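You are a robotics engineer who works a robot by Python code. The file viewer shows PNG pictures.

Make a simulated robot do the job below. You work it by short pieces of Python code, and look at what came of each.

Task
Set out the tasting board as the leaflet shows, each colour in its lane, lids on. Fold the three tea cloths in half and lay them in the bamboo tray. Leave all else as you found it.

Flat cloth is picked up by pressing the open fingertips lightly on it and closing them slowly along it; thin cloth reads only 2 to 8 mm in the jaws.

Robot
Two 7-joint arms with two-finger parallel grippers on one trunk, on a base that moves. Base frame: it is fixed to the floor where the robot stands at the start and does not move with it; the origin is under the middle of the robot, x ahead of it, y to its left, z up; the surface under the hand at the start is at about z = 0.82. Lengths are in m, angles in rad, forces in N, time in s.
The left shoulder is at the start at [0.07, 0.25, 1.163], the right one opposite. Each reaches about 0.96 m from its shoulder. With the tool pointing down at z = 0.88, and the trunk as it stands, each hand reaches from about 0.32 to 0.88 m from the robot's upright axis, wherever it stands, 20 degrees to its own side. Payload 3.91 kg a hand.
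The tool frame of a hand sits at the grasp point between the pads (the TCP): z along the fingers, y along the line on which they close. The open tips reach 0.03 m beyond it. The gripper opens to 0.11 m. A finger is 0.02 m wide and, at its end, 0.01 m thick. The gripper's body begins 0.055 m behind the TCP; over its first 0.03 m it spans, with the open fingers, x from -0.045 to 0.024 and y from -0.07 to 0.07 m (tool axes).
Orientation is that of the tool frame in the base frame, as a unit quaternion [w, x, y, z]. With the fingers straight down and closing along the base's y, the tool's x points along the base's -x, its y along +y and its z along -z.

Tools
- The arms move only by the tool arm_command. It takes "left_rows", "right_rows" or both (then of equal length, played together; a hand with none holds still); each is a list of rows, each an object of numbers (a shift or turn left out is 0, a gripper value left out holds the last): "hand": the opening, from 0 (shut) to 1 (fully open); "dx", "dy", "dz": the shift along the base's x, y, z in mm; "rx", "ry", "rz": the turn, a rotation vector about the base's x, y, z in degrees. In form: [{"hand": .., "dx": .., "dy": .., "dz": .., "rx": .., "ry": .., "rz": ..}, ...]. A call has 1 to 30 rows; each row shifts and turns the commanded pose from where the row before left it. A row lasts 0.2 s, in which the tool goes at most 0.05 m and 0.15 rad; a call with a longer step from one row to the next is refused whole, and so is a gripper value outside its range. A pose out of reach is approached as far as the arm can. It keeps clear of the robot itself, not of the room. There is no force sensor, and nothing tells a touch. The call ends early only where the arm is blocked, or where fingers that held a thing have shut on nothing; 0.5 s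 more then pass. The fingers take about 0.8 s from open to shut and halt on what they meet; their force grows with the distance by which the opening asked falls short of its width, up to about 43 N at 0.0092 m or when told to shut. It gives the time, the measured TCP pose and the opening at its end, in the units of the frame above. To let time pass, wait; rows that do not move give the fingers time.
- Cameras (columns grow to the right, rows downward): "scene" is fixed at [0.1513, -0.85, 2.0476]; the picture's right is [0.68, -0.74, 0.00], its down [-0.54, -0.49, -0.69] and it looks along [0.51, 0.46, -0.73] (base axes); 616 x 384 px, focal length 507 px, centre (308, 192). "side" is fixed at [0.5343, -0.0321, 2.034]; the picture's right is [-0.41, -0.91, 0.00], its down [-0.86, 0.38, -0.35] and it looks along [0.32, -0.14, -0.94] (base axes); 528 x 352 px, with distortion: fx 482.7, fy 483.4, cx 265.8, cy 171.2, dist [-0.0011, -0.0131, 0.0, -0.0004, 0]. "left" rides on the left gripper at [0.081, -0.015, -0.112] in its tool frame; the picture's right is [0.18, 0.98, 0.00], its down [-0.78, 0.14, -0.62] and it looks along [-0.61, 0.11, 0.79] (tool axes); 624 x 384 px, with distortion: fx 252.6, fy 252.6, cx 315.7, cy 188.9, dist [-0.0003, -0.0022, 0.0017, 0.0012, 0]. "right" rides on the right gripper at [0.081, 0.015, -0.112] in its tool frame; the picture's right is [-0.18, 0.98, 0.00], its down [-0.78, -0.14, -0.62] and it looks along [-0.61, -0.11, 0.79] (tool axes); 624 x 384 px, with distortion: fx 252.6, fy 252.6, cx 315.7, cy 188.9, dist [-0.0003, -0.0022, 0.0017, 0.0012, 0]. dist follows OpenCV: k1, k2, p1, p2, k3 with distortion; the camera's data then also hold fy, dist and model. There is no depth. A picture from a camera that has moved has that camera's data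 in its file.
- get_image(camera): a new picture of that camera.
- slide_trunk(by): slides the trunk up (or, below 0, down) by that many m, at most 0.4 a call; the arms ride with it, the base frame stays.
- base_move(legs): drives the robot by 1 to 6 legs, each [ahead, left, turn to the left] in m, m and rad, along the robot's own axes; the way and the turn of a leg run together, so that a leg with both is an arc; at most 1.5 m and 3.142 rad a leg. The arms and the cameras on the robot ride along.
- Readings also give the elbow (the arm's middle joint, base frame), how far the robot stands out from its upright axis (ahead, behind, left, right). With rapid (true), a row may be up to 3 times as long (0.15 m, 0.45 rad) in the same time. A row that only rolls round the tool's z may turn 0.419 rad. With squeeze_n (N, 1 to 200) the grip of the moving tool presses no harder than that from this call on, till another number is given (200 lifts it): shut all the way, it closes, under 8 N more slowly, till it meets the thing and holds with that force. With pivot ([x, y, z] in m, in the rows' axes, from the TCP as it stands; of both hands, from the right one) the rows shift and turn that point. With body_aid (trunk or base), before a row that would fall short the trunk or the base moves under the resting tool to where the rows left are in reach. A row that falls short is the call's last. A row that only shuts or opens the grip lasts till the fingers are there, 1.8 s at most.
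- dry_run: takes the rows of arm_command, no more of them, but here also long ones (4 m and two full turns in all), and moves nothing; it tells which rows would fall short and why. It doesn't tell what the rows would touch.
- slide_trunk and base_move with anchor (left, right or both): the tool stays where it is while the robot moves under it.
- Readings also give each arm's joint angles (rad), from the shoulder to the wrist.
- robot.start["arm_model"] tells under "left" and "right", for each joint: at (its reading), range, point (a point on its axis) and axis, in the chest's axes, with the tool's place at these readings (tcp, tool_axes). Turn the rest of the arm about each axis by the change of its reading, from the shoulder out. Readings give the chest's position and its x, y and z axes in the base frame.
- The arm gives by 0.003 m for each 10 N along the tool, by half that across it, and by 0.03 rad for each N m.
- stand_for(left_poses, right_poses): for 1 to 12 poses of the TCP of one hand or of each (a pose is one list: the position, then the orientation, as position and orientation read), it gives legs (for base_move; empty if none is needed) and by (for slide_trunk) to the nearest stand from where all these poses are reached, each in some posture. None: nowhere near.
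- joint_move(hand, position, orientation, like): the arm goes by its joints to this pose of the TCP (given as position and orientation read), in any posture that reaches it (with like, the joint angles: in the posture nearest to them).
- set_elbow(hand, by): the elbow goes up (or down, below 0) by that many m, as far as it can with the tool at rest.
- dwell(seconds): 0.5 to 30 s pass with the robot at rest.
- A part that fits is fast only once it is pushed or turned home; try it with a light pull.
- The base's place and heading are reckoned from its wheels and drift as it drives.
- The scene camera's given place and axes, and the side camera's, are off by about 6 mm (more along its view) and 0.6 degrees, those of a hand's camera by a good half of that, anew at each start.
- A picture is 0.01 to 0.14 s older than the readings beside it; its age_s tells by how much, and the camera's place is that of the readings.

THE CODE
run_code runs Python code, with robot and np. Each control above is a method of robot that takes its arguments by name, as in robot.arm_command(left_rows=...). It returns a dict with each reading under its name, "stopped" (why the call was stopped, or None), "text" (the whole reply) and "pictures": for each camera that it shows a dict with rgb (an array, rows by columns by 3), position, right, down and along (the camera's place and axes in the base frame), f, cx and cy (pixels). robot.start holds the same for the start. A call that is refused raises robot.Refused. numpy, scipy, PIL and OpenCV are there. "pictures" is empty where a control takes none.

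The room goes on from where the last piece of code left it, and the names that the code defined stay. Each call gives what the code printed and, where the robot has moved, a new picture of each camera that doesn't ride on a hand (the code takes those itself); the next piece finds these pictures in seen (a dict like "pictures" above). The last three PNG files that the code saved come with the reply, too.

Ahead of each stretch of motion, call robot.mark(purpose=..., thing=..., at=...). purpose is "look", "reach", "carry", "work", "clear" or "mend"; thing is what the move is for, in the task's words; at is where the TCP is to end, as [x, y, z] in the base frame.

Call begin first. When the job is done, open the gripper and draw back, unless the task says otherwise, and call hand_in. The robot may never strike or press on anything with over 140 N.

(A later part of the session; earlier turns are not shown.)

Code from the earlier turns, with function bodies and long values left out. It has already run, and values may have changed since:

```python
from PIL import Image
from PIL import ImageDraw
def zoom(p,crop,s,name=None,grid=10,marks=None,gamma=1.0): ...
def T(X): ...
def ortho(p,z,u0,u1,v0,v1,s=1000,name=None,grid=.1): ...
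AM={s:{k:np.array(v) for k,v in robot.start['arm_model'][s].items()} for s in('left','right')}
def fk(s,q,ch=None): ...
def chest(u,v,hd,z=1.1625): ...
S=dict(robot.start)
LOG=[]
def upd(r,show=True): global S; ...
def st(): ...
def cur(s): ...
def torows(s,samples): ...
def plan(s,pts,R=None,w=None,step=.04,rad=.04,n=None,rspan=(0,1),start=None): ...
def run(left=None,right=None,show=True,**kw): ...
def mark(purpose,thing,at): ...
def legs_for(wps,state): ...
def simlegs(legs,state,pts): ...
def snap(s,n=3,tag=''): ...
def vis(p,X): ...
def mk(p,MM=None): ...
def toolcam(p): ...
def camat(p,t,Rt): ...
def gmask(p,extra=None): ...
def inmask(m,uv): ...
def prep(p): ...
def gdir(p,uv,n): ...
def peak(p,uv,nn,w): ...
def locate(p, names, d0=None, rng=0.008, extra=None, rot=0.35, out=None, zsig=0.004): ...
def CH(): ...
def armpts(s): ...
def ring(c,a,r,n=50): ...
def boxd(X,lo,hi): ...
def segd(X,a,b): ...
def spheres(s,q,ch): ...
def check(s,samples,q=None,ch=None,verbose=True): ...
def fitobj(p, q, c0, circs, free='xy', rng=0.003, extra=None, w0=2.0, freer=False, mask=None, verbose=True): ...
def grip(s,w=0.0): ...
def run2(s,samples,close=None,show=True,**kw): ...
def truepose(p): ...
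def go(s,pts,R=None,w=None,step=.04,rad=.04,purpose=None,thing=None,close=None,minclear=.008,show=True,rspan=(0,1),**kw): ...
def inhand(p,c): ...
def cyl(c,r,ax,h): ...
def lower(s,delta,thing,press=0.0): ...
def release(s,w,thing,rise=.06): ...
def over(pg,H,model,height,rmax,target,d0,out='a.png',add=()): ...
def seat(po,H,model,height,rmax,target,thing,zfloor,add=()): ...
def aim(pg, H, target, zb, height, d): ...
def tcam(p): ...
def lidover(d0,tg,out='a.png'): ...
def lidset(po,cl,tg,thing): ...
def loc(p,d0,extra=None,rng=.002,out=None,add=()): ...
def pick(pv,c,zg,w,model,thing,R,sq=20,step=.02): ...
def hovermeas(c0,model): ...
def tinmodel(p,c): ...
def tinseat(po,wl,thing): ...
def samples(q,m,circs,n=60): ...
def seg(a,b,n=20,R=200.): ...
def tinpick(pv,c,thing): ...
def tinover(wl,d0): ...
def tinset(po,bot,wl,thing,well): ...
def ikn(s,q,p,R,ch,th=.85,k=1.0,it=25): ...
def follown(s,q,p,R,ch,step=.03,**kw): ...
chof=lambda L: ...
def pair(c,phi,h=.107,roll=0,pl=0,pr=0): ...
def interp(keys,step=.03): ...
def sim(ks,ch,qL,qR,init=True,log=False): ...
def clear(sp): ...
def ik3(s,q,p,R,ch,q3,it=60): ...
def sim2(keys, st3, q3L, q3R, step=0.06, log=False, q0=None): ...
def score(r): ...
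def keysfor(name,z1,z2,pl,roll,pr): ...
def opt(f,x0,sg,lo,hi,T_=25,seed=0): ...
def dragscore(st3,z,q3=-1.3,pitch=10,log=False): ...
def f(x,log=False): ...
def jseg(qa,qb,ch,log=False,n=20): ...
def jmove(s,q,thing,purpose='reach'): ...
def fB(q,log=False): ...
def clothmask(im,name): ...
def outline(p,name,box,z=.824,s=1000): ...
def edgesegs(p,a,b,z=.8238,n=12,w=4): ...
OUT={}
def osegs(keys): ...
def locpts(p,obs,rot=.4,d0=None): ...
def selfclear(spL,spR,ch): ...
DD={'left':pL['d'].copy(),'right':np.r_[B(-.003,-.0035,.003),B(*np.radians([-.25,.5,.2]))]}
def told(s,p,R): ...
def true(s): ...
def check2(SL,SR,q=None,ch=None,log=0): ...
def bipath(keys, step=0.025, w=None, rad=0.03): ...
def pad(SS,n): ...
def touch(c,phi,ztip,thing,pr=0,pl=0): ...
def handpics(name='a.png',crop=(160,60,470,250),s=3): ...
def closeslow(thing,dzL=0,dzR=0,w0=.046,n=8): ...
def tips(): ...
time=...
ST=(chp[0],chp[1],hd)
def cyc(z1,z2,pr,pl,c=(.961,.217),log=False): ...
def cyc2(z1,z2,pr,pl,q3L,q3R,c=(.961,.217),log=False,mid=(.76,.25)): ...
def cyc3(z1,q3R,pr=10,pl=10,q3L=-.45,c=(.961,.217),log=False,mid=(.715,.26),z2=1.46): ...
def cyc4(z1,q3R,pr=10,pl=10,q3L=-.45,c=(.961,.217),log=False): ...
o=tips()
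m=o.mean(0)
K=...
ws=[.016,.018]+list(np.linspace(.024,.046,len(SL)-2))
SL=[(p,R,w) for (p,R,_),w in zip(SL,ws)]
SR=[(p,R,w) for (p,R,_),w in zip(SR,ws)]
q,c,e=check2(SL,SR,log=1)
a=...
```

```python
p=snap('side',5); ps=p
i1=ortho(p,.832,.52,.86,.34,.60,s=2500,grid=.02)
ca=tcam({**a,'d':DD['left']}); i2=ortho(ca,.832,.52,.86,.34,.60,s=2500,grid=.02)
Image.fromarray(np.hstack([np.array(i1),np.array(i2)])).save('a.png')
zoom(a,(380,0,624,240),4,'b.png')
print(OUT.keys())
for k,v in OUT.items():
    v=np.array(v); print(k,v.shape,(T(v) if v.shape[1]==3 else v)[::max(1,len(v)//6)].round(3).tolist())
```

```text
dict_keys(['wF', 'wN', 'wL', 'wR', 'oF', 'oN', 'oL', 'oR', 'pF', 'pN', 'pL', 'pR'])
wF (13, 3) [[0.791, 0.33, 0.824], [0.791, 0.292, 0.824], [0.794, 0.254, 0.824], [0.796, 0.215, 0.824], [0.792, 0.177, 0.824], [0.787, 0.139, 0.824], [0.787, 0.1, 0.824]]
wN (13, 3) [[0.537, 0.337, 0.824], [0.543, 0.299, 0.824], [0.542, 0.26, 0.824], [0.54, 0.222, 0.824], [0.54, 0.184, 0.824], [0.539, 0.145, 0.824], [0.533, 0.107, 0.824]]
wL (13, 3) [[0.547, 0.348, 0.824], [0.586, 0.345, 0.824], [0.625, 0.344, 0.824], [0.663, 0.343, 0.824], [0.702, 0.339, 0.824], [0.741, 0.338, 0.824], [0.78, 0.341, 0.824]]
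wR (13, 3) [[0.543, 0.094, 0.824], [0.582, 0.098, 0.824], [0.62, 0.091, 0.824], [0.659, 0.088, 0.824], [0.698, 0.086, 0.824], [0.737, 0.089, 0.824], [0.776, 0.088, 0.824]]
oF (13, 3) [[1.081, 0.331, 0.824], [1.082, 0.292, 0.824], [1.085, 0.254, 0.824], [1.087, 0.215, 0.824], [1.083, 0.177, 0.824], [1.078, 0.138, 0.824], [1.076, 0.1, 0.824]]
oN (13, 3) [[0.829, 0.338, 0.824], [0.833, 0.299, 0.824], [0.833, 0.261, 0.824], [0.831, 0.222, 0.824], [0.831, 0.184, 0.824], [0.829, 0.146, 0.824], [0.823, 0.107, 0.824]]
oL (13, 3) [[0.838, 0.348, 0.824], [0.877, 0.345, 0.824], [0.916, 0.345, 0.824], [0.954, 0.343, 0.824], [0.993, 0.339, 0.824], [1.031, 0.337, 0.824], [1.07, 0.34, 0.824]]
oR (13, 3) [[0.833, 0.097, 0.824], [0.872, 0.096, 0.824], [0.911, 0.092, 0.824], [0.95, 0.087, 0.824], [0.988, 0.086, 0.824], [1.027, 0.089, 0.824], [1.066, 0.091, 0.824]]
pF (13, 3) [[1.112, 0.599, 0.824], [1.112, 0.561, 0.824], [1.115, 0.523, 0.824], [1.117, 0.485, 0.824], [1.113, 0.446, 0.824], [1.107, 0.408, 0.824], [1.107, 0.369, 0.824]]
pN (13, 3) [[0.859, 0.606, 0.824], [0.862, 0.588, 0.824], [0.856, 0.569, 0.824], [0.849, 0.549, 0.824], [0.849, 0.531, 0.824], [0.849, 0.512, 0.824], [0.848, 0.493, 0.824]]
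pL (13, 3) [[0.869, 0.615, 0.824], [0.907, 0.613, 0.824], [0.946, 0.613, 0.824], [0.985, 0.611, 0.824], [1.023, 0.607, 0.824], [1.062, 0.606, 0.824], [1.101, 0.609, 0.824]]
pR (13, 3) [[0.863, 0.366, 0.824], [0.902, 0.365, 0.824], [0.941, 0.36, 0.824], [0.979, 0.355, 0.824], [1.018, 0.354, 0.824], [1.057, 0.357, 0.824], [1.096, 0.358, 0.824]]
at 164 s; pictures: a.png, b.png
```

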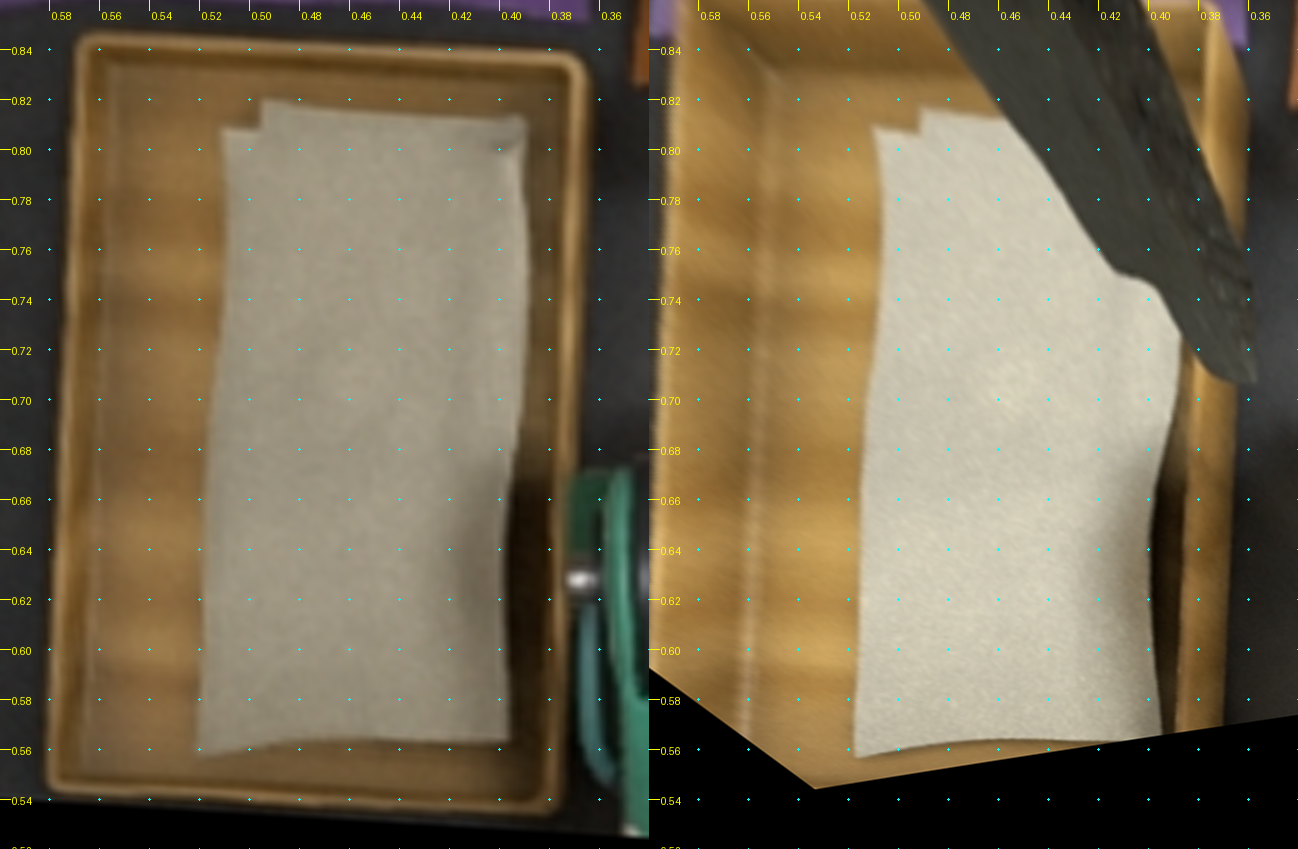

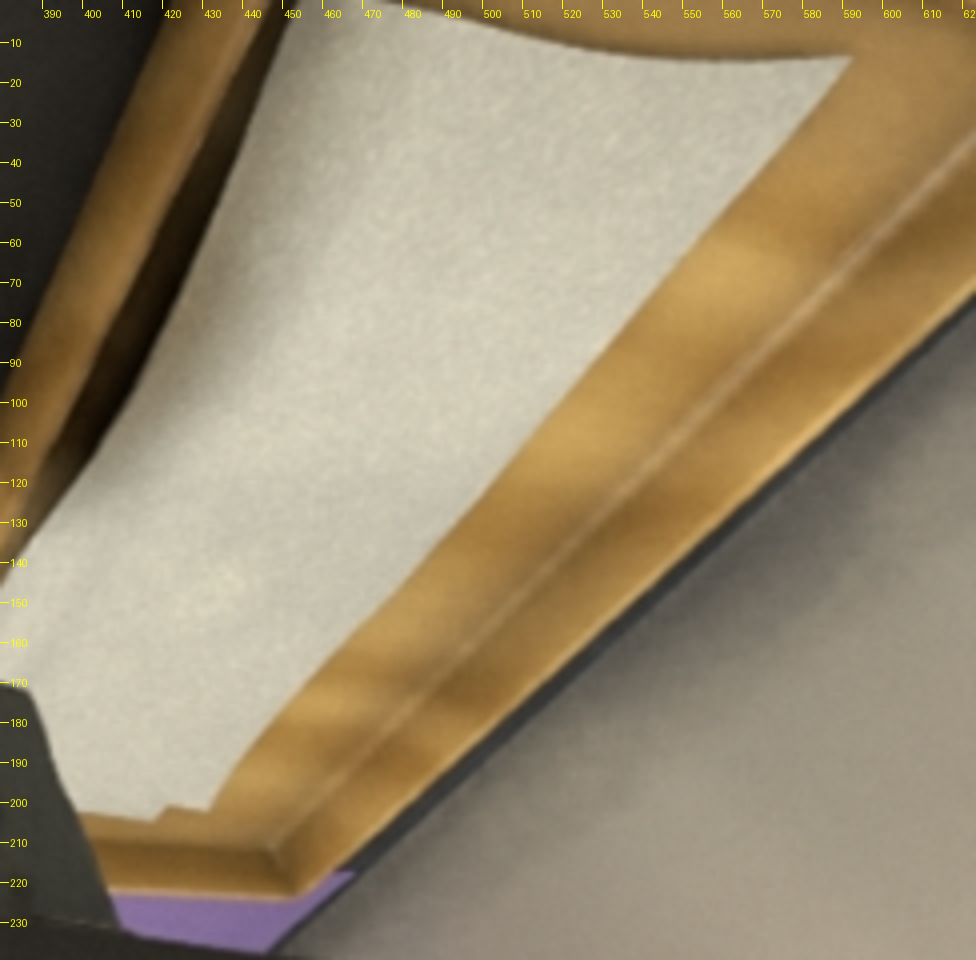

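```python
qR=np.array(S['right_joint angles']); pp,RR,pts,ax=fk('right',qR,CH()); z0=pts[3][2]
for q3 in(-1.6,-1.5,-1.4,-1.3,-1.2,-1.1):
    q,e=ik3('right',qR,pp,RR,CH(),q3); pt=fk('right',q,CH())[2]; print(q3,q.round(2),T(pt[3]).round(3),round(pt[3][2]-z0,3),{k:round(v,3) for k,v in clear(spheres('right',q,CH())).items() if v<.06})
def cycO(z1,q3R,pr=10,pl=10,c=(.959,.2245),log=False):
    dz=CH()[1][2]-z1
    K=[(.7456,.2848,.935-dz,-2.4,7,10,7,z1),(.86,.24,.88,-1,0,pl,pr,z1),(*c,.85,-.5,0,pl,pr,z1),(*c,.829,-.5,0,pl,pr,z1),
       (c[0]-.012,.225,.868,-.5,0,pl,pr,z1),(.88,.226,.905,-.6,0,pl,pr,z1),(.79,.235,.925,-1,2,pl,pr,z1),(.73,.25,.95,-1.5,6,pl,pr,z1),(.70,.29,.988,-2,10,pl,pr,z1),(.692,.42,.99,-2.4,24,pl,pr,z1),(.691,.525,.97,-2.4,28,pl,pr,z1),(.6865,.415,.848,-2.4,27,pl,pr,z1)]
    q0=(np.array(S['left_joint angles']),ik3('right',qR,pp,RR,CH(),q3R)[0])
    r=sim2(K,ST,0,0,step=.04,log=log,q0=q0)
    print(z1,pr,pl,q3R,'err',round(r['err'],4),'jl',round(r['jl'],2),'qmin',round(r['qmin'],2),{k:round(v,3) for k,v in r['w'].items() if v<.04},r['qL'].round(1),r['qR'].round(1))
    return r
for z1 in(1.39,1.405,1.42): cycO(z1,-1.25)
cycO(1.41,-1.25,log=True)
```

```text
-1.6 [ 0.99  0.25 -1.6   1.48 -2.29  1.25 -1.45] [ 0.821 -0.102  1.239] -0.026 {'shelf': 0.039}
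-1.5 [ 0.91  0.24 -1.5   1.48 -2.35  1.31 -1.51] [ 0.806 -0.106  1.217] -0.047 {'shelf': 0.054}
-1.4 [ 0.84  0.24 -1.4   1.48 -2.41  1.36 -1.56] [ 0.79  -0.108  1.197] -0.068 {'shelf': 0.057}
-1.3 [ 0.77  0.22 -1.3   1.48 -2.48  1.41 -1.62] [ 0.772 -0.108  1.177] -0.088 {'shelf': 0.057}
-1.2 [ 0.7   0.2  -1.2   1.48 -2.55  1.45 -1.69] [ 0.752 -0.105  1.158] -0.107 {'shelf': 0.057}
-1.1 [ 0.63  0.17 -1.1   1.48 -2.63  1.5  -1.76] [ 0.731 -0.1    1.14 ] -0.124 {'shelf': 0.057}
1.39 10 10 -1.25 err 0.0001 jl 0.05 qmin 0.74 {'shelf': 0.032, 'strut': 0.032, 'door': 0.03, 'body': -0.028} [-0.5 -0.2 -0.1  2.1 -0.6 -1.3 -0.2] [ 0.9  0.1 -1.7  1.4 -2.5  0.9 -1.3]
1.405 10 10 -1.25 err 0.0001 jl 0.08 qmin 0.67 {'shelf': 0.029, 'strut': 0.032, 'door': 0.03, 'body': -0.012} [-0.5 -0.2 -0.1  2.1 -0.6 -1.3 -0.2] [ 0.9  0.1 -1.7  1.3 -2.5  0.9 -1.3]
1.42 10 10 -1.25 err 0.0001 jl 0.11 qmin 0.6 {'shelf': 0.024, 'strut': 0.032, 'door': 0.03, 'body': 0.002} [-0.5 -0.1 -0.2  2.1 -0.6 -1.3 -0.1] [ 0.9  0.1 -1.7  1.3 -2.5  0.8 -1.3]
[ 0.75  0.28  0.89 -2.4   7.   10.    7.    1.41] L [-0.3 -0.1 -0.4  2.1 -0.4 -1.6 -0.1] [0.24 0.27 1.03] R [ 0.8  0.2 -1.3  1.5 -2.5  1.4 -1.6] [ 0.77 -0.11  1.13] {'body': 0.021}
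[ 0.77  0.27  0.89 -2.05  5.25 10.    7.75  1.41] L [-0.3 -0.1 -0.4  2.  -0.3 -1.7 -0.1] [0.27 0.26 1.03] R [ 0.8  0.2 -1.3  1.4 -2.4  1.4 -1.7] [ 0.78 -0.11  1.14] {'body': 0.014}
[ 0.8   0.26  0.88 -1.7   3.5  10.    8.5   1.41] L [-0.2 -0.2 -0.4  2.  -0.3 -1.7 -0. ] [0.3  0.25 1.02] R [ 0.8  0.2 -1.3  1.4 -2.4  1.4 -1.7] [ 0.79 -0.11  1.15] {'body': 0.008}
[ 0.83  0.25  0.88 -1.35  1.75 10.    9.25  1.41] L [-0.1 -0.2 -0.4  1.9 -0.3 -1.7 -0. ] [0.32 0.26 1.02] R [ 0.8  0.2 -1.3  1.3 -2.4  1.4 -1.8] [ 0.79 -0.11  1.16] {'body': 0.006}
[ 0.86  0.24  0.88 -1.    0.   10.   10.    1.41] L [-0.1 -0.2 -0.4  1.8 -0.2 -1.7  0. ] [0.35 0.26 1.02] R [ 0.9  0.2 -1.3  1.2 -2.4  1.4 -1.8] [ 0.8  -0.1   1.16] {'body': 0.005}
[ 0.89  0.23  0.87 -0.83  0.   10.   10.    1.41] L [ 0.  -0.2 -0.4  1.7 -0.2 -1.6  0.1] [0.38 0.27 1.02] R [ 0.9  0.2 -1.3  1.1 -2.4  1.3 -1.9] [ 0.8  -0.09  1.17] {'body': 0.005}
[ 0.93  0.23  0.86 -0.67  0.   10.   10.    1.41] L [ 0.1 -0.2 -0.4  1.6 -0.2 -1.6  0.1] [0.42 0.28 1.02] R [ 0.9  0.2 -1.3  0.9 -2.4  1.2 -2. ] [ 0.8  -0.07  1.18] {'body': 0.004}
[ 0.96  0.22  0.85 -0.5   0.   10.   10.    1.41] L [ 0.2 -0.2 -0.5  1.4 -0.1 -1.5  0.2] [0.45 0.29 1.03] R [ 1.   0.1 -1.2  0.7 -2.3  1.2 -2.1] [ 0.81 -0.05  1.18] {'body': 0.002}
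[ 0.96  0.22  0.83 -0.5   0.   10.   10.    1.41] L [ 0.2 -0.2 -0.5  1.4 -0.1 -1.5  0.2] [0.45 0.3  1.03] R [ 0.9  0.1 -1.3  0.7 -2.3  1.1 -2.2] [ 0.8  -0.03  1.18] {'body': 0.005}
[ 0.95  0.22  0.85 -0.5   0.   10.   10.    1.41] L [ 0.2 -0.2 -0.5  1.5 -0.1 -1.5  0.2] [0.45 0.3  1.03] R [ 0.9  0.1 -1.3  0.8 -2.3  1.2 -2.1] [ 0.81 -0.05  1.18] {'body': 0.006}
[ 0.95  0.22  0.87 -0.5   0.   10.   10.    1.41] L [ 0.2 -0.2 -0.5  1.5 -0.1 -1.6  0.2] [0.44 0.3  1.03] R [ 0.9  0.2 -1.3  0.9 -2.3  1.2 -2.1] [ 0.81 -0.07  1.18] {'shelf': 0.027, 'body': 0.007}
[ 0.91  0.23  0.89 -0.55  0.   10.   10.    1.41] L [ 0.1 -0.2 -0.5  1.7 -0.1 -1.7  0.2] [0.41 0.3  1.02] R [ 0.9  0.2 -1.3  1.1 -2.3  1.3 -2. ] [ 0.81 -0.09  1.18] {'shelf': 0.029, 'body': 0.011}
[ 0.88  0.23  0.9  -0.6   0.   10.   10.    1.41] L [ 0.  -0.1 -0.5  1.8 -0.1 -1.7  0.2] [0.39 0.3  1.02] R [ 0.9  0.3 -1.3  1.2 -2.4  1.4 -1.9] [ 0.81 -0.11  1.18] {'body': 0.015}
[ 0.85  0.23  0.91 -0.73  0.67 10.   10.    1.41] L [-0.  -0.1 -0.5  1.9 -0.2 -1.8  0.2] [0.36 0.3  1.01] R [ 0.9  0.3 -1.3  1.4 -2.4  1.4 -1.8] [ 0.81 -0.12  1.17] {'body': 0.019}
[ 0.82  0.23  0.92 -0.87  1.33 10.   10.    1.41] L [-0.1 -0.1 -0.6  2.  -0.2 -1.8  0.2] [0.33 0.3  1.01] R [ 0.9  0.3 -1.3  1.5 -2.4  1.5 -1.7] [ 0.8  -0.13  1.16] {'body': 0.022}
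[ 0.79  0.24  0.92 -1.    2.   10.   10.    1.41] L [-0.2 -0.1 -0.6  2.1 -0.2 -1.8  0.1] [0.3  0.29 1.02] R [ 0.8  0.3 -1.3  1.5 -2.4  1.5 -1.7] [ 0.8  -0.14  1.16] {'body': 0.024}
[ 0.76  0.24  0.94 -1.25  4.   10.   10.    1.41] L [-0.2 -0.1 -0.6  2.2 -0.3 -1.8  0.1] [0.27 0.28 1.02] R [ 0.8  0.3 -1.3  1.6 -2.4  1.5 -1.6] [ 0.79 -0.14  1.15] {'body': 0.024}
[ 0.73  0.25  0.95 -1.5   6.   10.   10.    1.41] L [-0.3 -0.1 -0.6  2.2 -0.4 -1.8  0. ] [0.24 0.27 1.03] R [ 0.8  0.3 -1.3  1.7 -2.4  1.5 -1.5] [ 0.79 -0.15  1.15] {'body': 0.022}
[ 0.72  0.27  0.97 -1.75  8.   10.   10.    1.41] L [-0.4 -0.1 -0.5  2.3 -0.5 -1.9 -0.1] [0.23 0.25 1.04] R [ 0.8  0.3 -1.3  1.8 -2.4  1.6 -1.5] [ 0.79 -0.13  1.15] {'body': 0.016}
[ 0.7   0.29  0.99 -2.   10.   10.   10.    1.41] L [-0.4 -0.2 -0.5  2.4 -0.5 -1.9 -0.2] [0.22 0.23 1.05] R [ 0.8  0.3 -1.3  1.8 -2.4  1.6 -1.5] [ 0.79 -0.12  1.16] {'body': 0.004}
[ 0.7   0.32  0.99 -2.1  13.5  10.   10.    1.41] L [-0.4 -0.2 -0.4  2.4 -0.6 -1.8 -0.3] [0.22 0.22 1.05] R [ 0.9  0.2 -1.3  1.7 -2.5  1.5 -1.4] [ 0.79 -0.1   1.16] {'body': -0.005}
[ 0.7   0.36  0.99 -2.2  17.   10.   10.    1.41] L [-0.4 -0.2 -0.3  2.4 -0.6 -1.8 -0.3] [0.22 0.22 1.05] R [ 0.9  0.2 -1.4  1.7 -2.5  1.4 -1.4] [ 0.79 -0.08  1.16] {'body': -0.004}
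[ 0.69  0.39  0.99 -2.3  20.5  10.   10.    1.41] L [-0.4 -0.2 -0.3  2.4 -0.6 -1.7 -0.4] [0.22 0.23 1.05] R [ 0.9  0.1 -1.4  1.6 -2.5  1.4 -1.4] [ 0.79 -0.06  1.17] {'body': 0.004}
[ 0.69  0.42  0.99 -2.4  24.   10.   10.    1.41] L [-0.4 -0.2 -0.2  2.4 -0.6 -1.7 -0.4] [0.22 0.24 1.04] R [ 0.9  0.1 -1.4  1.6 -2.5  1.3 -1.4] [ 0.79 -0.04  1.17] {'body': 0.013}
[ 0.69  0.46  0.98 -2.4  25.33 10.   10.    1.41] L [-0.4 -0.1 -0.1  2.4 -0.5 -1.7 -0.4] [0.22 0.26 1.04] R [ 0.9  0.  -1.4  1.4 -2.5  1.2 -1.4] [ 0.79 -0.01  1.18] {'body': 0.021}
[ 0.69  0.49  0.98 -2.4  26.67 10.   10.    1.41] L [-0.4 -0.1 -0.   2.4 -0.5 -1.7 -0.4] [0.22 0.28 1.03] R [ 0.9 -0.1 -1.4  1.3 -2.5  1.1 -1.4] [0.78 0.02 1.18] {'body': 0.027}
[ 0.69  0.52  0.97 -2.4  28.   10.   10.    1.41] L [-0.4 -0.   0.   2.3 -0.4 -1.6 -0.5] [0.22 0.3  1.03] R [ 1.  -0.2 -1.5  1.2 -2.4  1.1 -1.4] [0.77 0.05 1.19] {'door': 0.03, 'body': 0.017}
[ 0.69  0.5   0.95 -2.4  27.8  10.   10.    1.41] L [-0.4 -0.1  0.   2.3 -0.4 -1.6 -0.4] [0.21 0.28 1.03] R [ 0.9 -0.1 -1.5  1.2 -2.5  1.  -1.4] [0.77 0.03 1.18] {'body': 0.023}
[ 0.69  0.48  0.92 -2.4  27.6  10.   10.    1.41] L [-0.4 -0.1 -0.   2.3 -0.5 -1.5 -0.4] [0.2  0.27 1.04] R [ 0.9 -0.1 -1.5  1.3 -2.5  1.  -1.4] [0.78 0.01 1.17] {'body': 0.026}
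[ 0.69  0.46  0.9  -2.4  27.4  10.   10.    1.41] L [-0.5 -0.1 -0.1  2.2 -0.5 -1.4 -0.3] [0.19 0.26 1.05] R [ 0.9 -0.  -1.6  1.3 -2.5  0.9 -1.4] [ 0.78 -0.01  1.17] {'body': 0.022}
[ 0.69  0.44  0.87 -2.4  27.2  10.   10.    1.41] L [-0.5 -0.1 -0.1  2.1 -0.6 -1.4 -0.3] [0.19 0.24 1.05] R [ 0.9  0.  -1.7  1.3 -2.5  0.9 -1.3] [ 0.78 -0.02  1.17] {'body': 0.018}
[ 0.69  0.42  0.85 -2.4  27.   10.   10.    1.41] L [-0.5 -0.2 -0.2  2.1 -0.6 -1.3 -0.2] [0.18 0.23 1.06] R [ 0.9  0.1 -1.7  1.3 -2.5  0.8 -1.3] [ 0.79 -0.04  1.16] {'body': 0.014}
1.41 10 10 -1.25 err 0.0001 jl 0.09 qmin 0.65 {'shelf': 0.027, 'strut': 0.032, 'door': 0.03, 'body': -0.005} [-0.5 -0.2 -0.2  2.1 -0.6 -1.3 -0.2] [ 0.9  0.1 -1.7  1.3 -2.5  0.8 -1.3]
at 164 s; pictures: none, as the robot has not moved
```

```python
mark('reach','orange tea cloth',cur('right')[0]-[0,0,.055])
upd(robot.set_elbow(hand='right',by=-0.095))
upd(robot.slide_trunk(by=-0.055)); tips()
cO=(.959,.2245)
m=tips().mean(0)
K=[(*m,-2.5,7,10,7),(.85,.24,.875,-1,1,10,10),(.935,.2255,.858,-.5,0,10,10),(*cO,.846,-.5,0,10,10)]
SL,SR=bipath(K,step=.03,w=.046); q,c,e=check2(SL,SR,log=1)
```

```text
left T [0.63   0.2894 0.9567] w 0.0459 q [-0.36 -0.09 -0.4   2.12 -0.34 -1.63 -0.06] elb [0.232 0.268 1.076]
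right T [0.8531 0.2813 0.9626] w 0.0465 q [ 0.74  0.21 -1.26  1.48 -2.5   1.43 -1.65] elb [ 0.764 -0.106  1.167]
t 165.4 base [0.3523, -0.0377, -0.052] chest z 1.4541
left T [0.6297 0.289  0.9016] w 0.0459 q [-0.36 -0.09 -0.4   2.11 -0.34 -1.63 -0.05] elb [0.23  0.268 1.022]
right T [0.8534 0.2813 0.9086] w 0.0465 q [ 0.74  0.21 -1.26  1.48 -2.51  1.43 -1.65] elb [ 0.765 -0.107  1.113]
t 166.7 base [0.3523, -0.0377, -0.052] chest z 1.4002
tips [[0.6355, 0.2893, 0.8803], [0.8549, 0.2802, 0.8808]] mid [0.7452 0.2848 0.8805] phi -2.38 half 0.1098
tips [[0.6355, 0.2893, 0.8803], [0.8549, 0.2802, 0.8808]] mid [0.7452 0.2848 0.8805] phi -2.38 half 0.1098
0 L [-0.3 -0.1 -0.4  2.1 -0.3 -1.6 -0.1] [0.25 0.26 1.02] R [ 0.8  0.2 -1.3  1.4 -2.5  1.4 -1.7] [ 0.78 -0.11  1.13] {'body': 0.018}
1 L [-0.3 -0.2 -0.4  2.  -0.3 -1.7 -0.1] [0.27 0.26 1.01] R [ 0.8  0.2 -1.3  1.4 -2.4  1.4 -1.7] [ 0.78 -0.11  1.14] {'body': 0.013}
2 L [-0.2 -0.2 -0.4  1.9 -0.3 -1.7 -0. ] [0.3  0.25 1.01] R [ 0.8  0.2 -1.3  1.3 -2.4  1.4 -1.7] [ 0.79 -0.11  1.14] {'body': 0.008}
3 L [-0.1 -0.2 -0.4  1.8 -0.3 -1.7  0. ] [0.34 0.26 1.01] R [ 0.9  0.2 -1.3  1.3 -2.4  1.4 -1.8] [ 0.8  -0.11  1.15] {'body': 0.005}
4 L [-0.  -0.2 -0.4  1.7 -0.2 -1.6  0.1] [0.37 0.27 1.01] R [ 0.9  0.2 -1.3  1.1 -2.4  1.3 -1.9] [ 0.8  -0.1   1.16] {'body': 0.005}
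5 L [ 0.1 -0.2 -0.4  1.6 -0.2 -1.6  0.1] [0.4  0.28 1.01] R [ 0.9  0.2 -1.3  1.  -2.4  1.3 -2. ] [ 0.81 -0.08  1.17] {'body': 0.004}
6 L [ 0.1 -0.2 -0.4  1.5 -0.1 -1.6  0.1] [0.43 0.28 1.02] R [ 0.9  0.1 -1.3  0.9 -2.3  1.2 -2.1] [ 0.81 -0.07  1.17] {'body': 0.004}
7 L [ 0.2 -0.2 -0.5  1.5 -0.1 -1.6  0.2] [0.45 0.29 1.02] R [ 1.   0.1 -1.3  0.7 -2.3  1.2 -2.1] [ 0.81 -0.05  1.18] {'body': 0.004}
check2 n 8 err 0.0 jlim 0.2 {'Rshelf': 0.038, 'Rstrut': 0.041, 'body': 0.004} elbows [0.45 0.29 1.02] [ 0.81 -0.05  1.18]
at 167 s; pictures: scene, side
```

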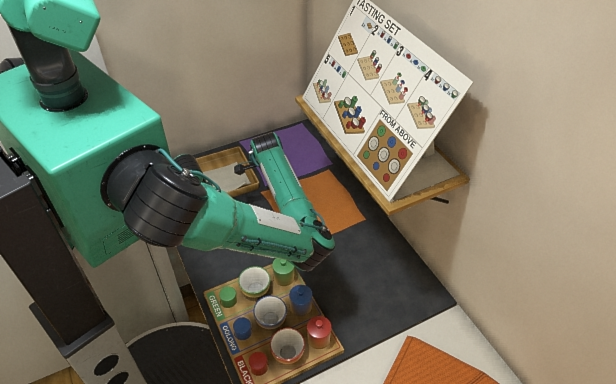

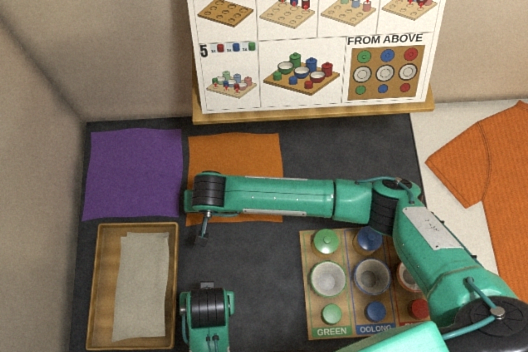

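```python
mark('reach','orange tea cloth',SR[-1][0]); run(left=SL,right=SR); tips()
time.sleep(.4)
a,b=handpics('a.png',crop=(0,0,624,384),s=1)
i1=ortho(tcam({**a,'d':DD['left']}),.824,.80,1.12,.06,.38,s=2500,grid=.02); i2=ortho(tcam({**b,'d':DD['right']}),.824,.80,1.12,.06,.38,s=2500,grid=.02)
for im in(i1,i2):
    d=ImageDraw.Draw(im)
    for k in('oN','oF','oL','oR'):
        for X in T(np.array(OUT[k])): x=(.38-X[1])*2500;y=(1.12-X[0])*2500; d.ellipse([x-2,y-2,x+2,y+2],fill=(255,0,255))
Image.fromarray(np.hstack([np.array(i1),np.array(i2)])).save('b.png')
```

```text
left T [0.844  0.228  0.8677] w 0.0459 q [ 0.22 -0.14 -0.53  1.47 -0.04 -1.56  0.23] elb [0.451 0.316 1.019]
right T [1.0658 0.2279 0.8732] w 0.0465 q [ 0.95  0.1  -1.22  0.76 -2.36  1.19 -2.14] elb [ 0.805 -0.048  1.172]
t 168.8 base [0.3523, -0.0377, -0.052] chest z 1.4003
tips [[0.8496, 0.2249, 0.8461], [1.0686, 0.2233, 0.8454]] mid [0.9591 0.2241 0.8457] phi -0.44 half 0.1095
at 169 s; pictures: scene, side, a.png, b.png
```

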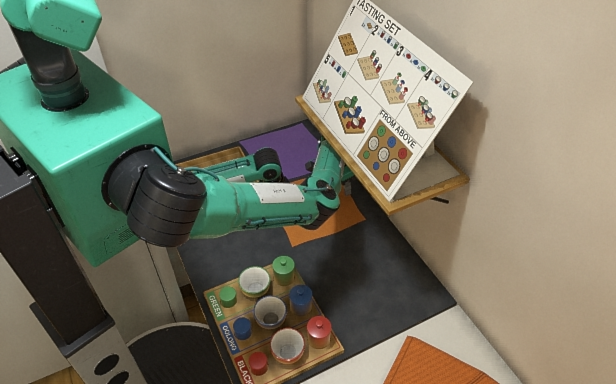

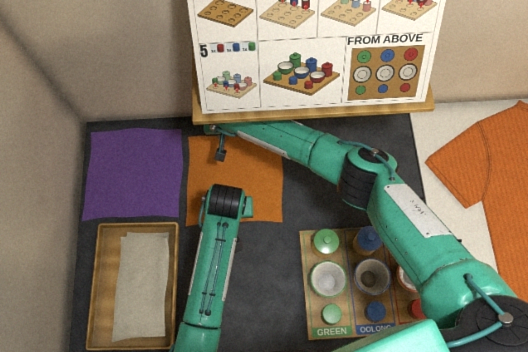

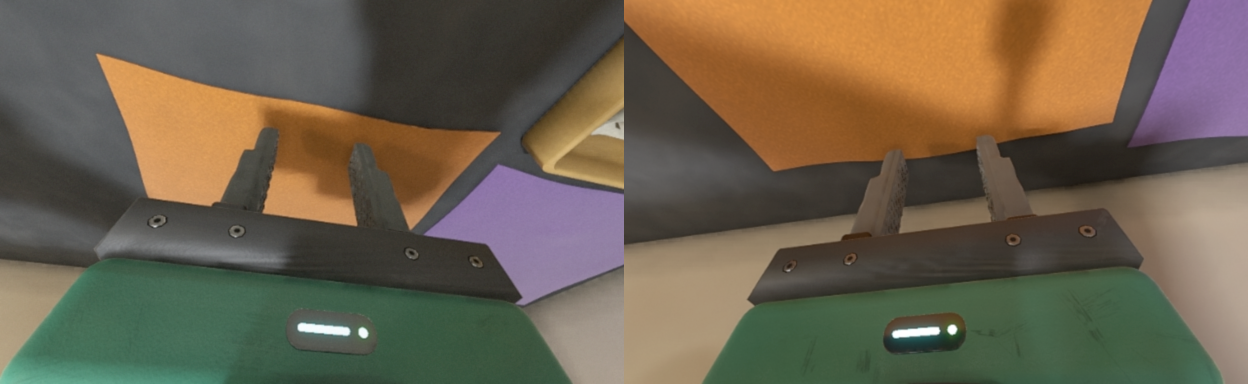

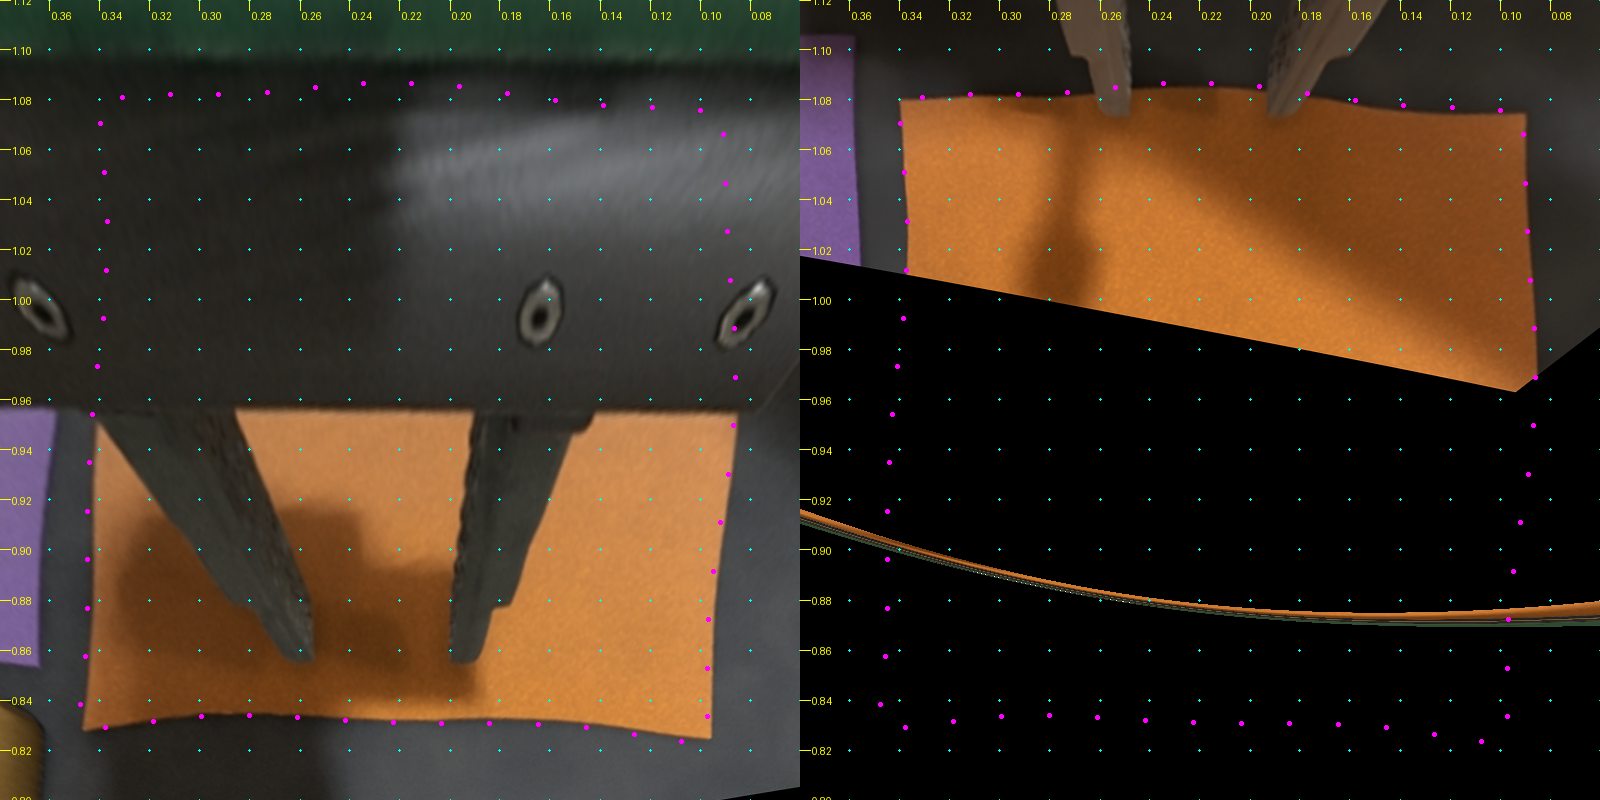

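```python
print((T(DD['left'][:3])*1000).round(1),np.degrees(T(DD['left'][3:])).round(2),(T(DD['right'][:3])*1000).round(1),np.degrees(T(DD['right'][3:])).round(2))
locate(a,osegs(['oN','oL','oR','pR','pL']),DD['left'],rng=.004)
locate(b,osegs(['oF','oL','oR','pR','pF']),DD['right'],rng=.004)
print(S['text'])
```

```text
[ 0.5 -3.1  8. ] [ 0.1 -0.5  0.1] [-2.4 -4.4  1.7] [-0.35  0.7   0.2 ]
locate: told->map shift uvz mm [-0.2 -1.4  7.5] rot [ 0.23 -0.36 -0.14] n 127 med 0.31
locate: told->map shift uvz mm [-1.3 -3.   0.8] rot [-0.9   0.04  0.17] n 98 med 0.31
clock: 168.8
left_position: [0.8702, -0.0838, 0.8677]
left_orientation: [0.081, 0.183, 0.98, -0.016]
left_width: 0.0459
left_joint angles: [0.216, -0.141, -0.534, 1.47, -0.045, -1.562, 0.227]
left_elbow: [0.533, 0.1369, 1.0191]
right_position: [1.0778, -0.1621, 0.8732]
right_orientation: [0.091, 0.183, 0.979, -0.016]
right_width: 0.0465
right_joint angles: [0.946, 0.101, -1.215, 0.759, -2.363, 1.194, -2.14]
right_elbow: [0.7367, -0.3289, 1.172]
left joints allow a turn about the tool's z of: [4.363, 0.0]
right joints allow a turn about the tool's z of: [5.236, -0.873]
trunk travel left (down, up): [-0.835, 0.105]
robot x, y, heading: [0.3523, -0.0377, -0.052]
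stands out: [0.76, 0.29, 0.32, 0.36]
chest position: [0.3574, -0.0395, 1.4003]
chest axes: [[0.9987, -0.0502, -0.0034], [0.0502, 0.9987, 0.0006], [0.0033, -0.0007, 1.0]]
at 169 s; pictures: none, as the robot has not moved
```

```python
aim=touch((.959,.2232),-.5,.8262,'orange tea cloth',pr=10,pl=10); tips(); st()
```

```text
left short of aim mm [-0.1  1.   2.7] turn [ 0.03 -0.09  0.04]
right short of aim mm [0.8 0.7 2.5] turn [ 0.1 -0.2 -0.4]
tips [[0.8495, 0.2252, 0.8289], [1.0694, 0.223, 0.8287]] mid [0.9595 0.2241 0.8288] phi -0.57 half 0.11
left T [0.8438 0.2283 0.8505] w 0.0459 q [ 0.21 -0.14 -0.53  1.43 -0.05 -1.51  0.23] elb [0.45  0.315 1.019]
right T [1.0665 0.2275 0.8565] w 0.0465 q [ 0.94  0.08 -1.22  0.69 -2.36  1.14 -2.15] elb [ 0.801 -0.039  1.169]
t 170.0 base [0.3523, -0.0377, -0.052] chest z 1.4007
at 170 s; pictures: scene, side
```

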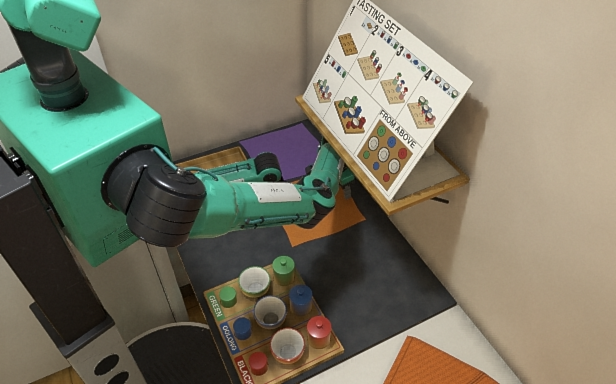

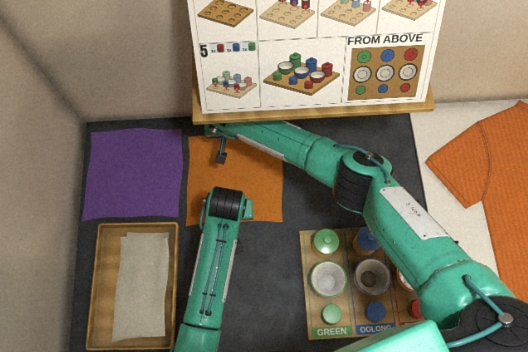

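```python
def pinch(thing,ws=(.040,.034,.028,.022,.016,.010,0),sides=('left','right')):
    mark('work',thing+' (pinch)',cur(sides[-1])[0])
    return upd(robot.arm_command(**{s+'_rows':[{'hand':w/.11} for w in ws] for s in sides}))
pinch('orange tea cloth')
a,b=handpics('a.png')
p=snap('side'); zoom(p,(160,100,320,250),6,'b.png')
```

```text
left T [0.8444 0.2278 0.8504] w 0.0026 q [ 0.22 -0.14 -0.53  1.43 -0.04 -1.51  0.22] elb [0.45  0.315 1.019]
right T [1.0663 0.2276 0.8566] w 0.0073 q [ 0.94  0.08 -1.22  0.69 -2.36  1.14 -2.15] elb [ 0.801 -0.039  1.169]
t 177.6 base [0.3523, -0.0377, -0.052] chest z 1.4005
at 178 s; pictures: scene, side, a.png, b.png
```

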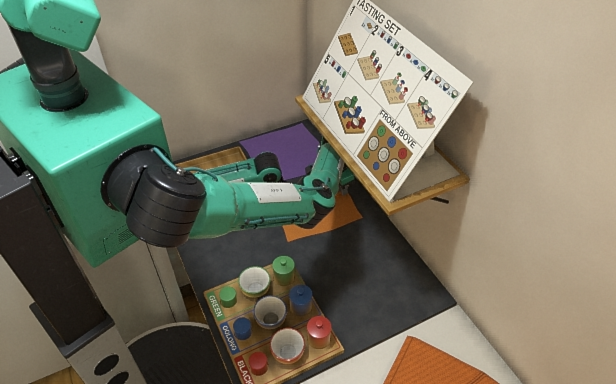

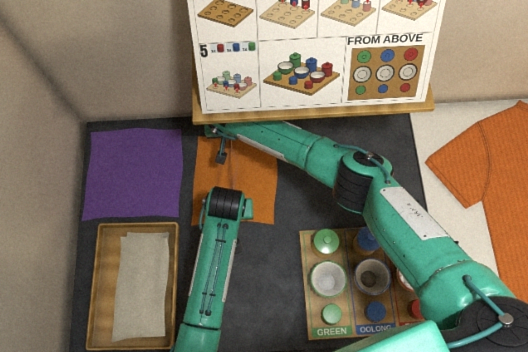

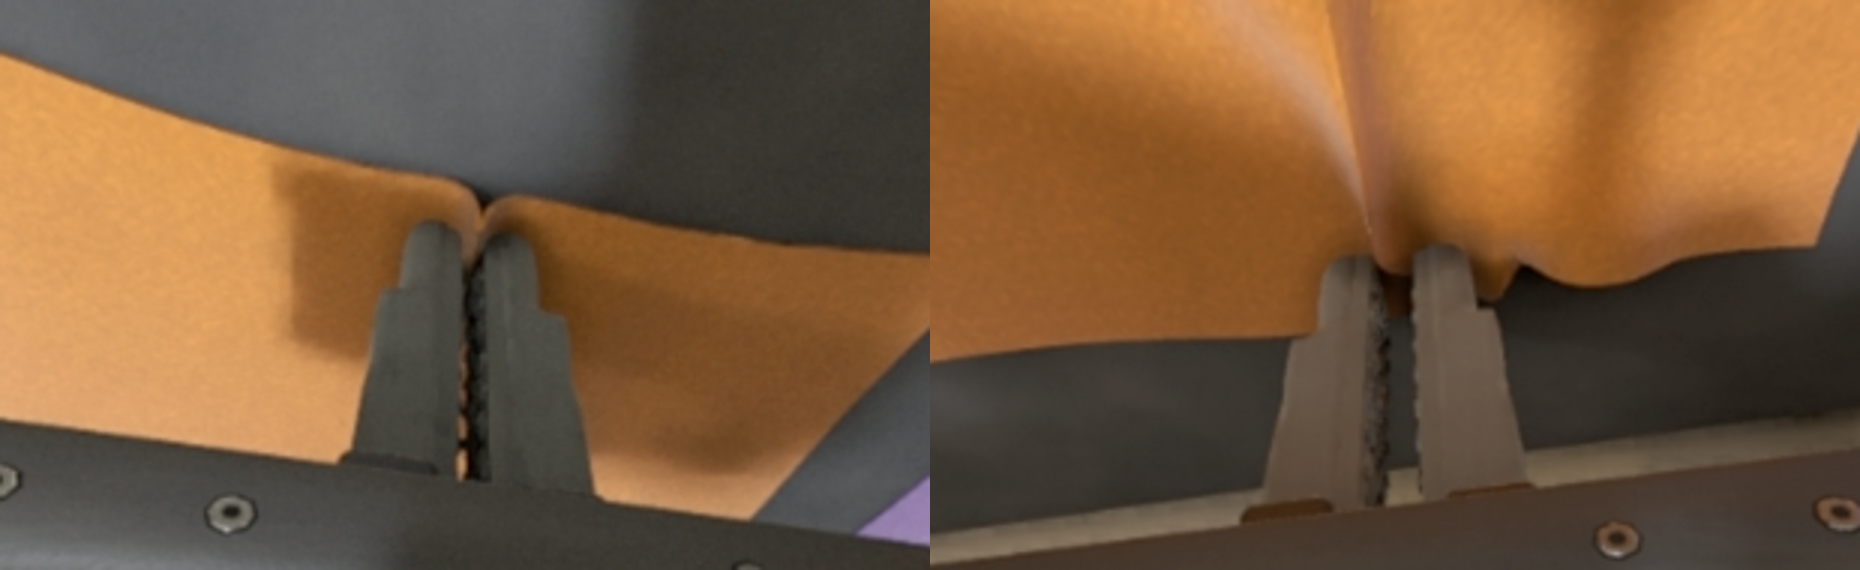

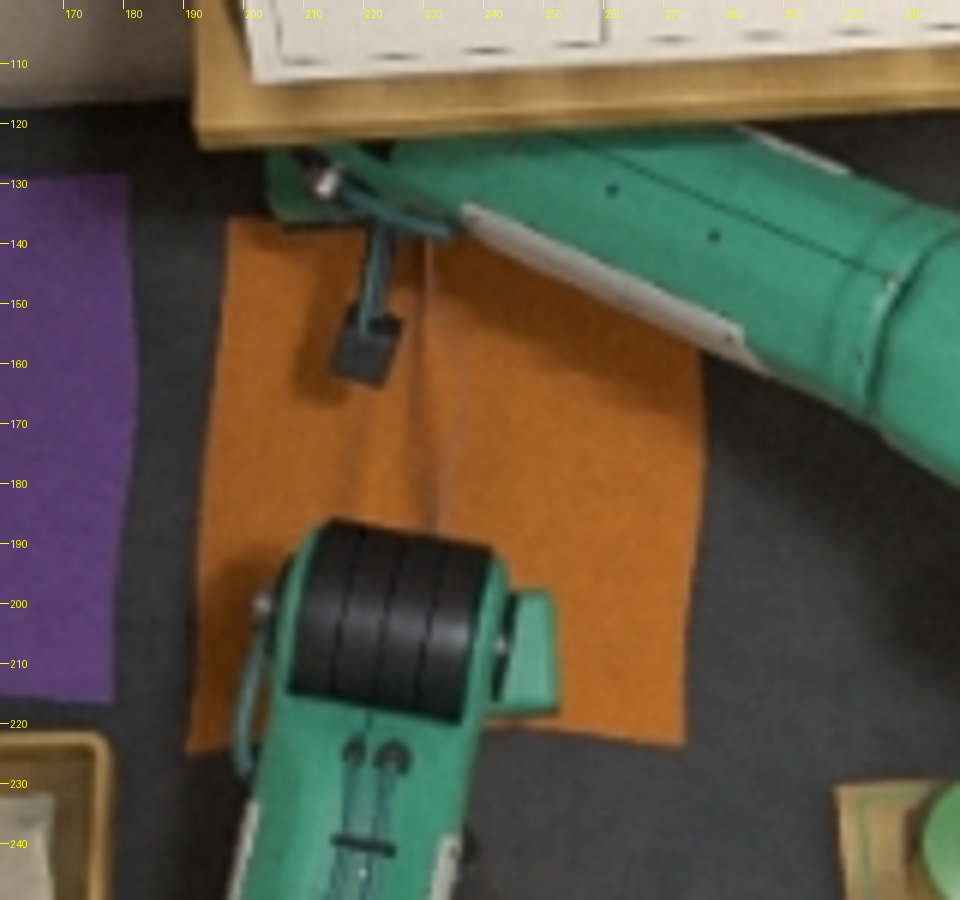

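```python
time.sleep(.3)
a=snap('left'); b=snap('right')
i1=ortho(tcam({**a,'d':DD['left']}),.824,.80,.96,.06,.38,s=2500,grid=.02); i2=ortho(tcam({**b,'d':DD['right']}),.824,.96,1.12,.06,.38,s=2500,grid=.02)
Image.fromarray(np.vstack([np.array(i2),np.array(i1)])).save('b.png')
zoom(b,(240,90,420,200),8,'a.png',gamma=.7)
print(LOG[-1]['text'][:400]); tips()
```

```text
clock: 177.6
left_position: [0.8705, -0.0842, 0.8504]
left_orientation: [0.082, 0.182, 0.98, -0.021]
left_width: 0.0026
left_joint angles: [0.215, -0.14, -0.529, 1.426, -0.04, -1.511, 0.225]
left_elbow: [0.5319, 0.1369, 1.019]
right_position: [1.0781, -0.1625, 0.8566]
right_orientation: [0.094, 0.188, 0.978, -0.013]
right_width: 0.0073
right_joint angles: [0.937, 0.075, -1.218, 0.689, -2.361, 1.14
tips [[0.8502, 0.2244, 0.8288], [1.0692, 0.2232, 0.8288]] mid [0.9597 0.2238 0.8288] phi -0.32 half 0.1095
at 178 s; pictures: b.png, a.png
```

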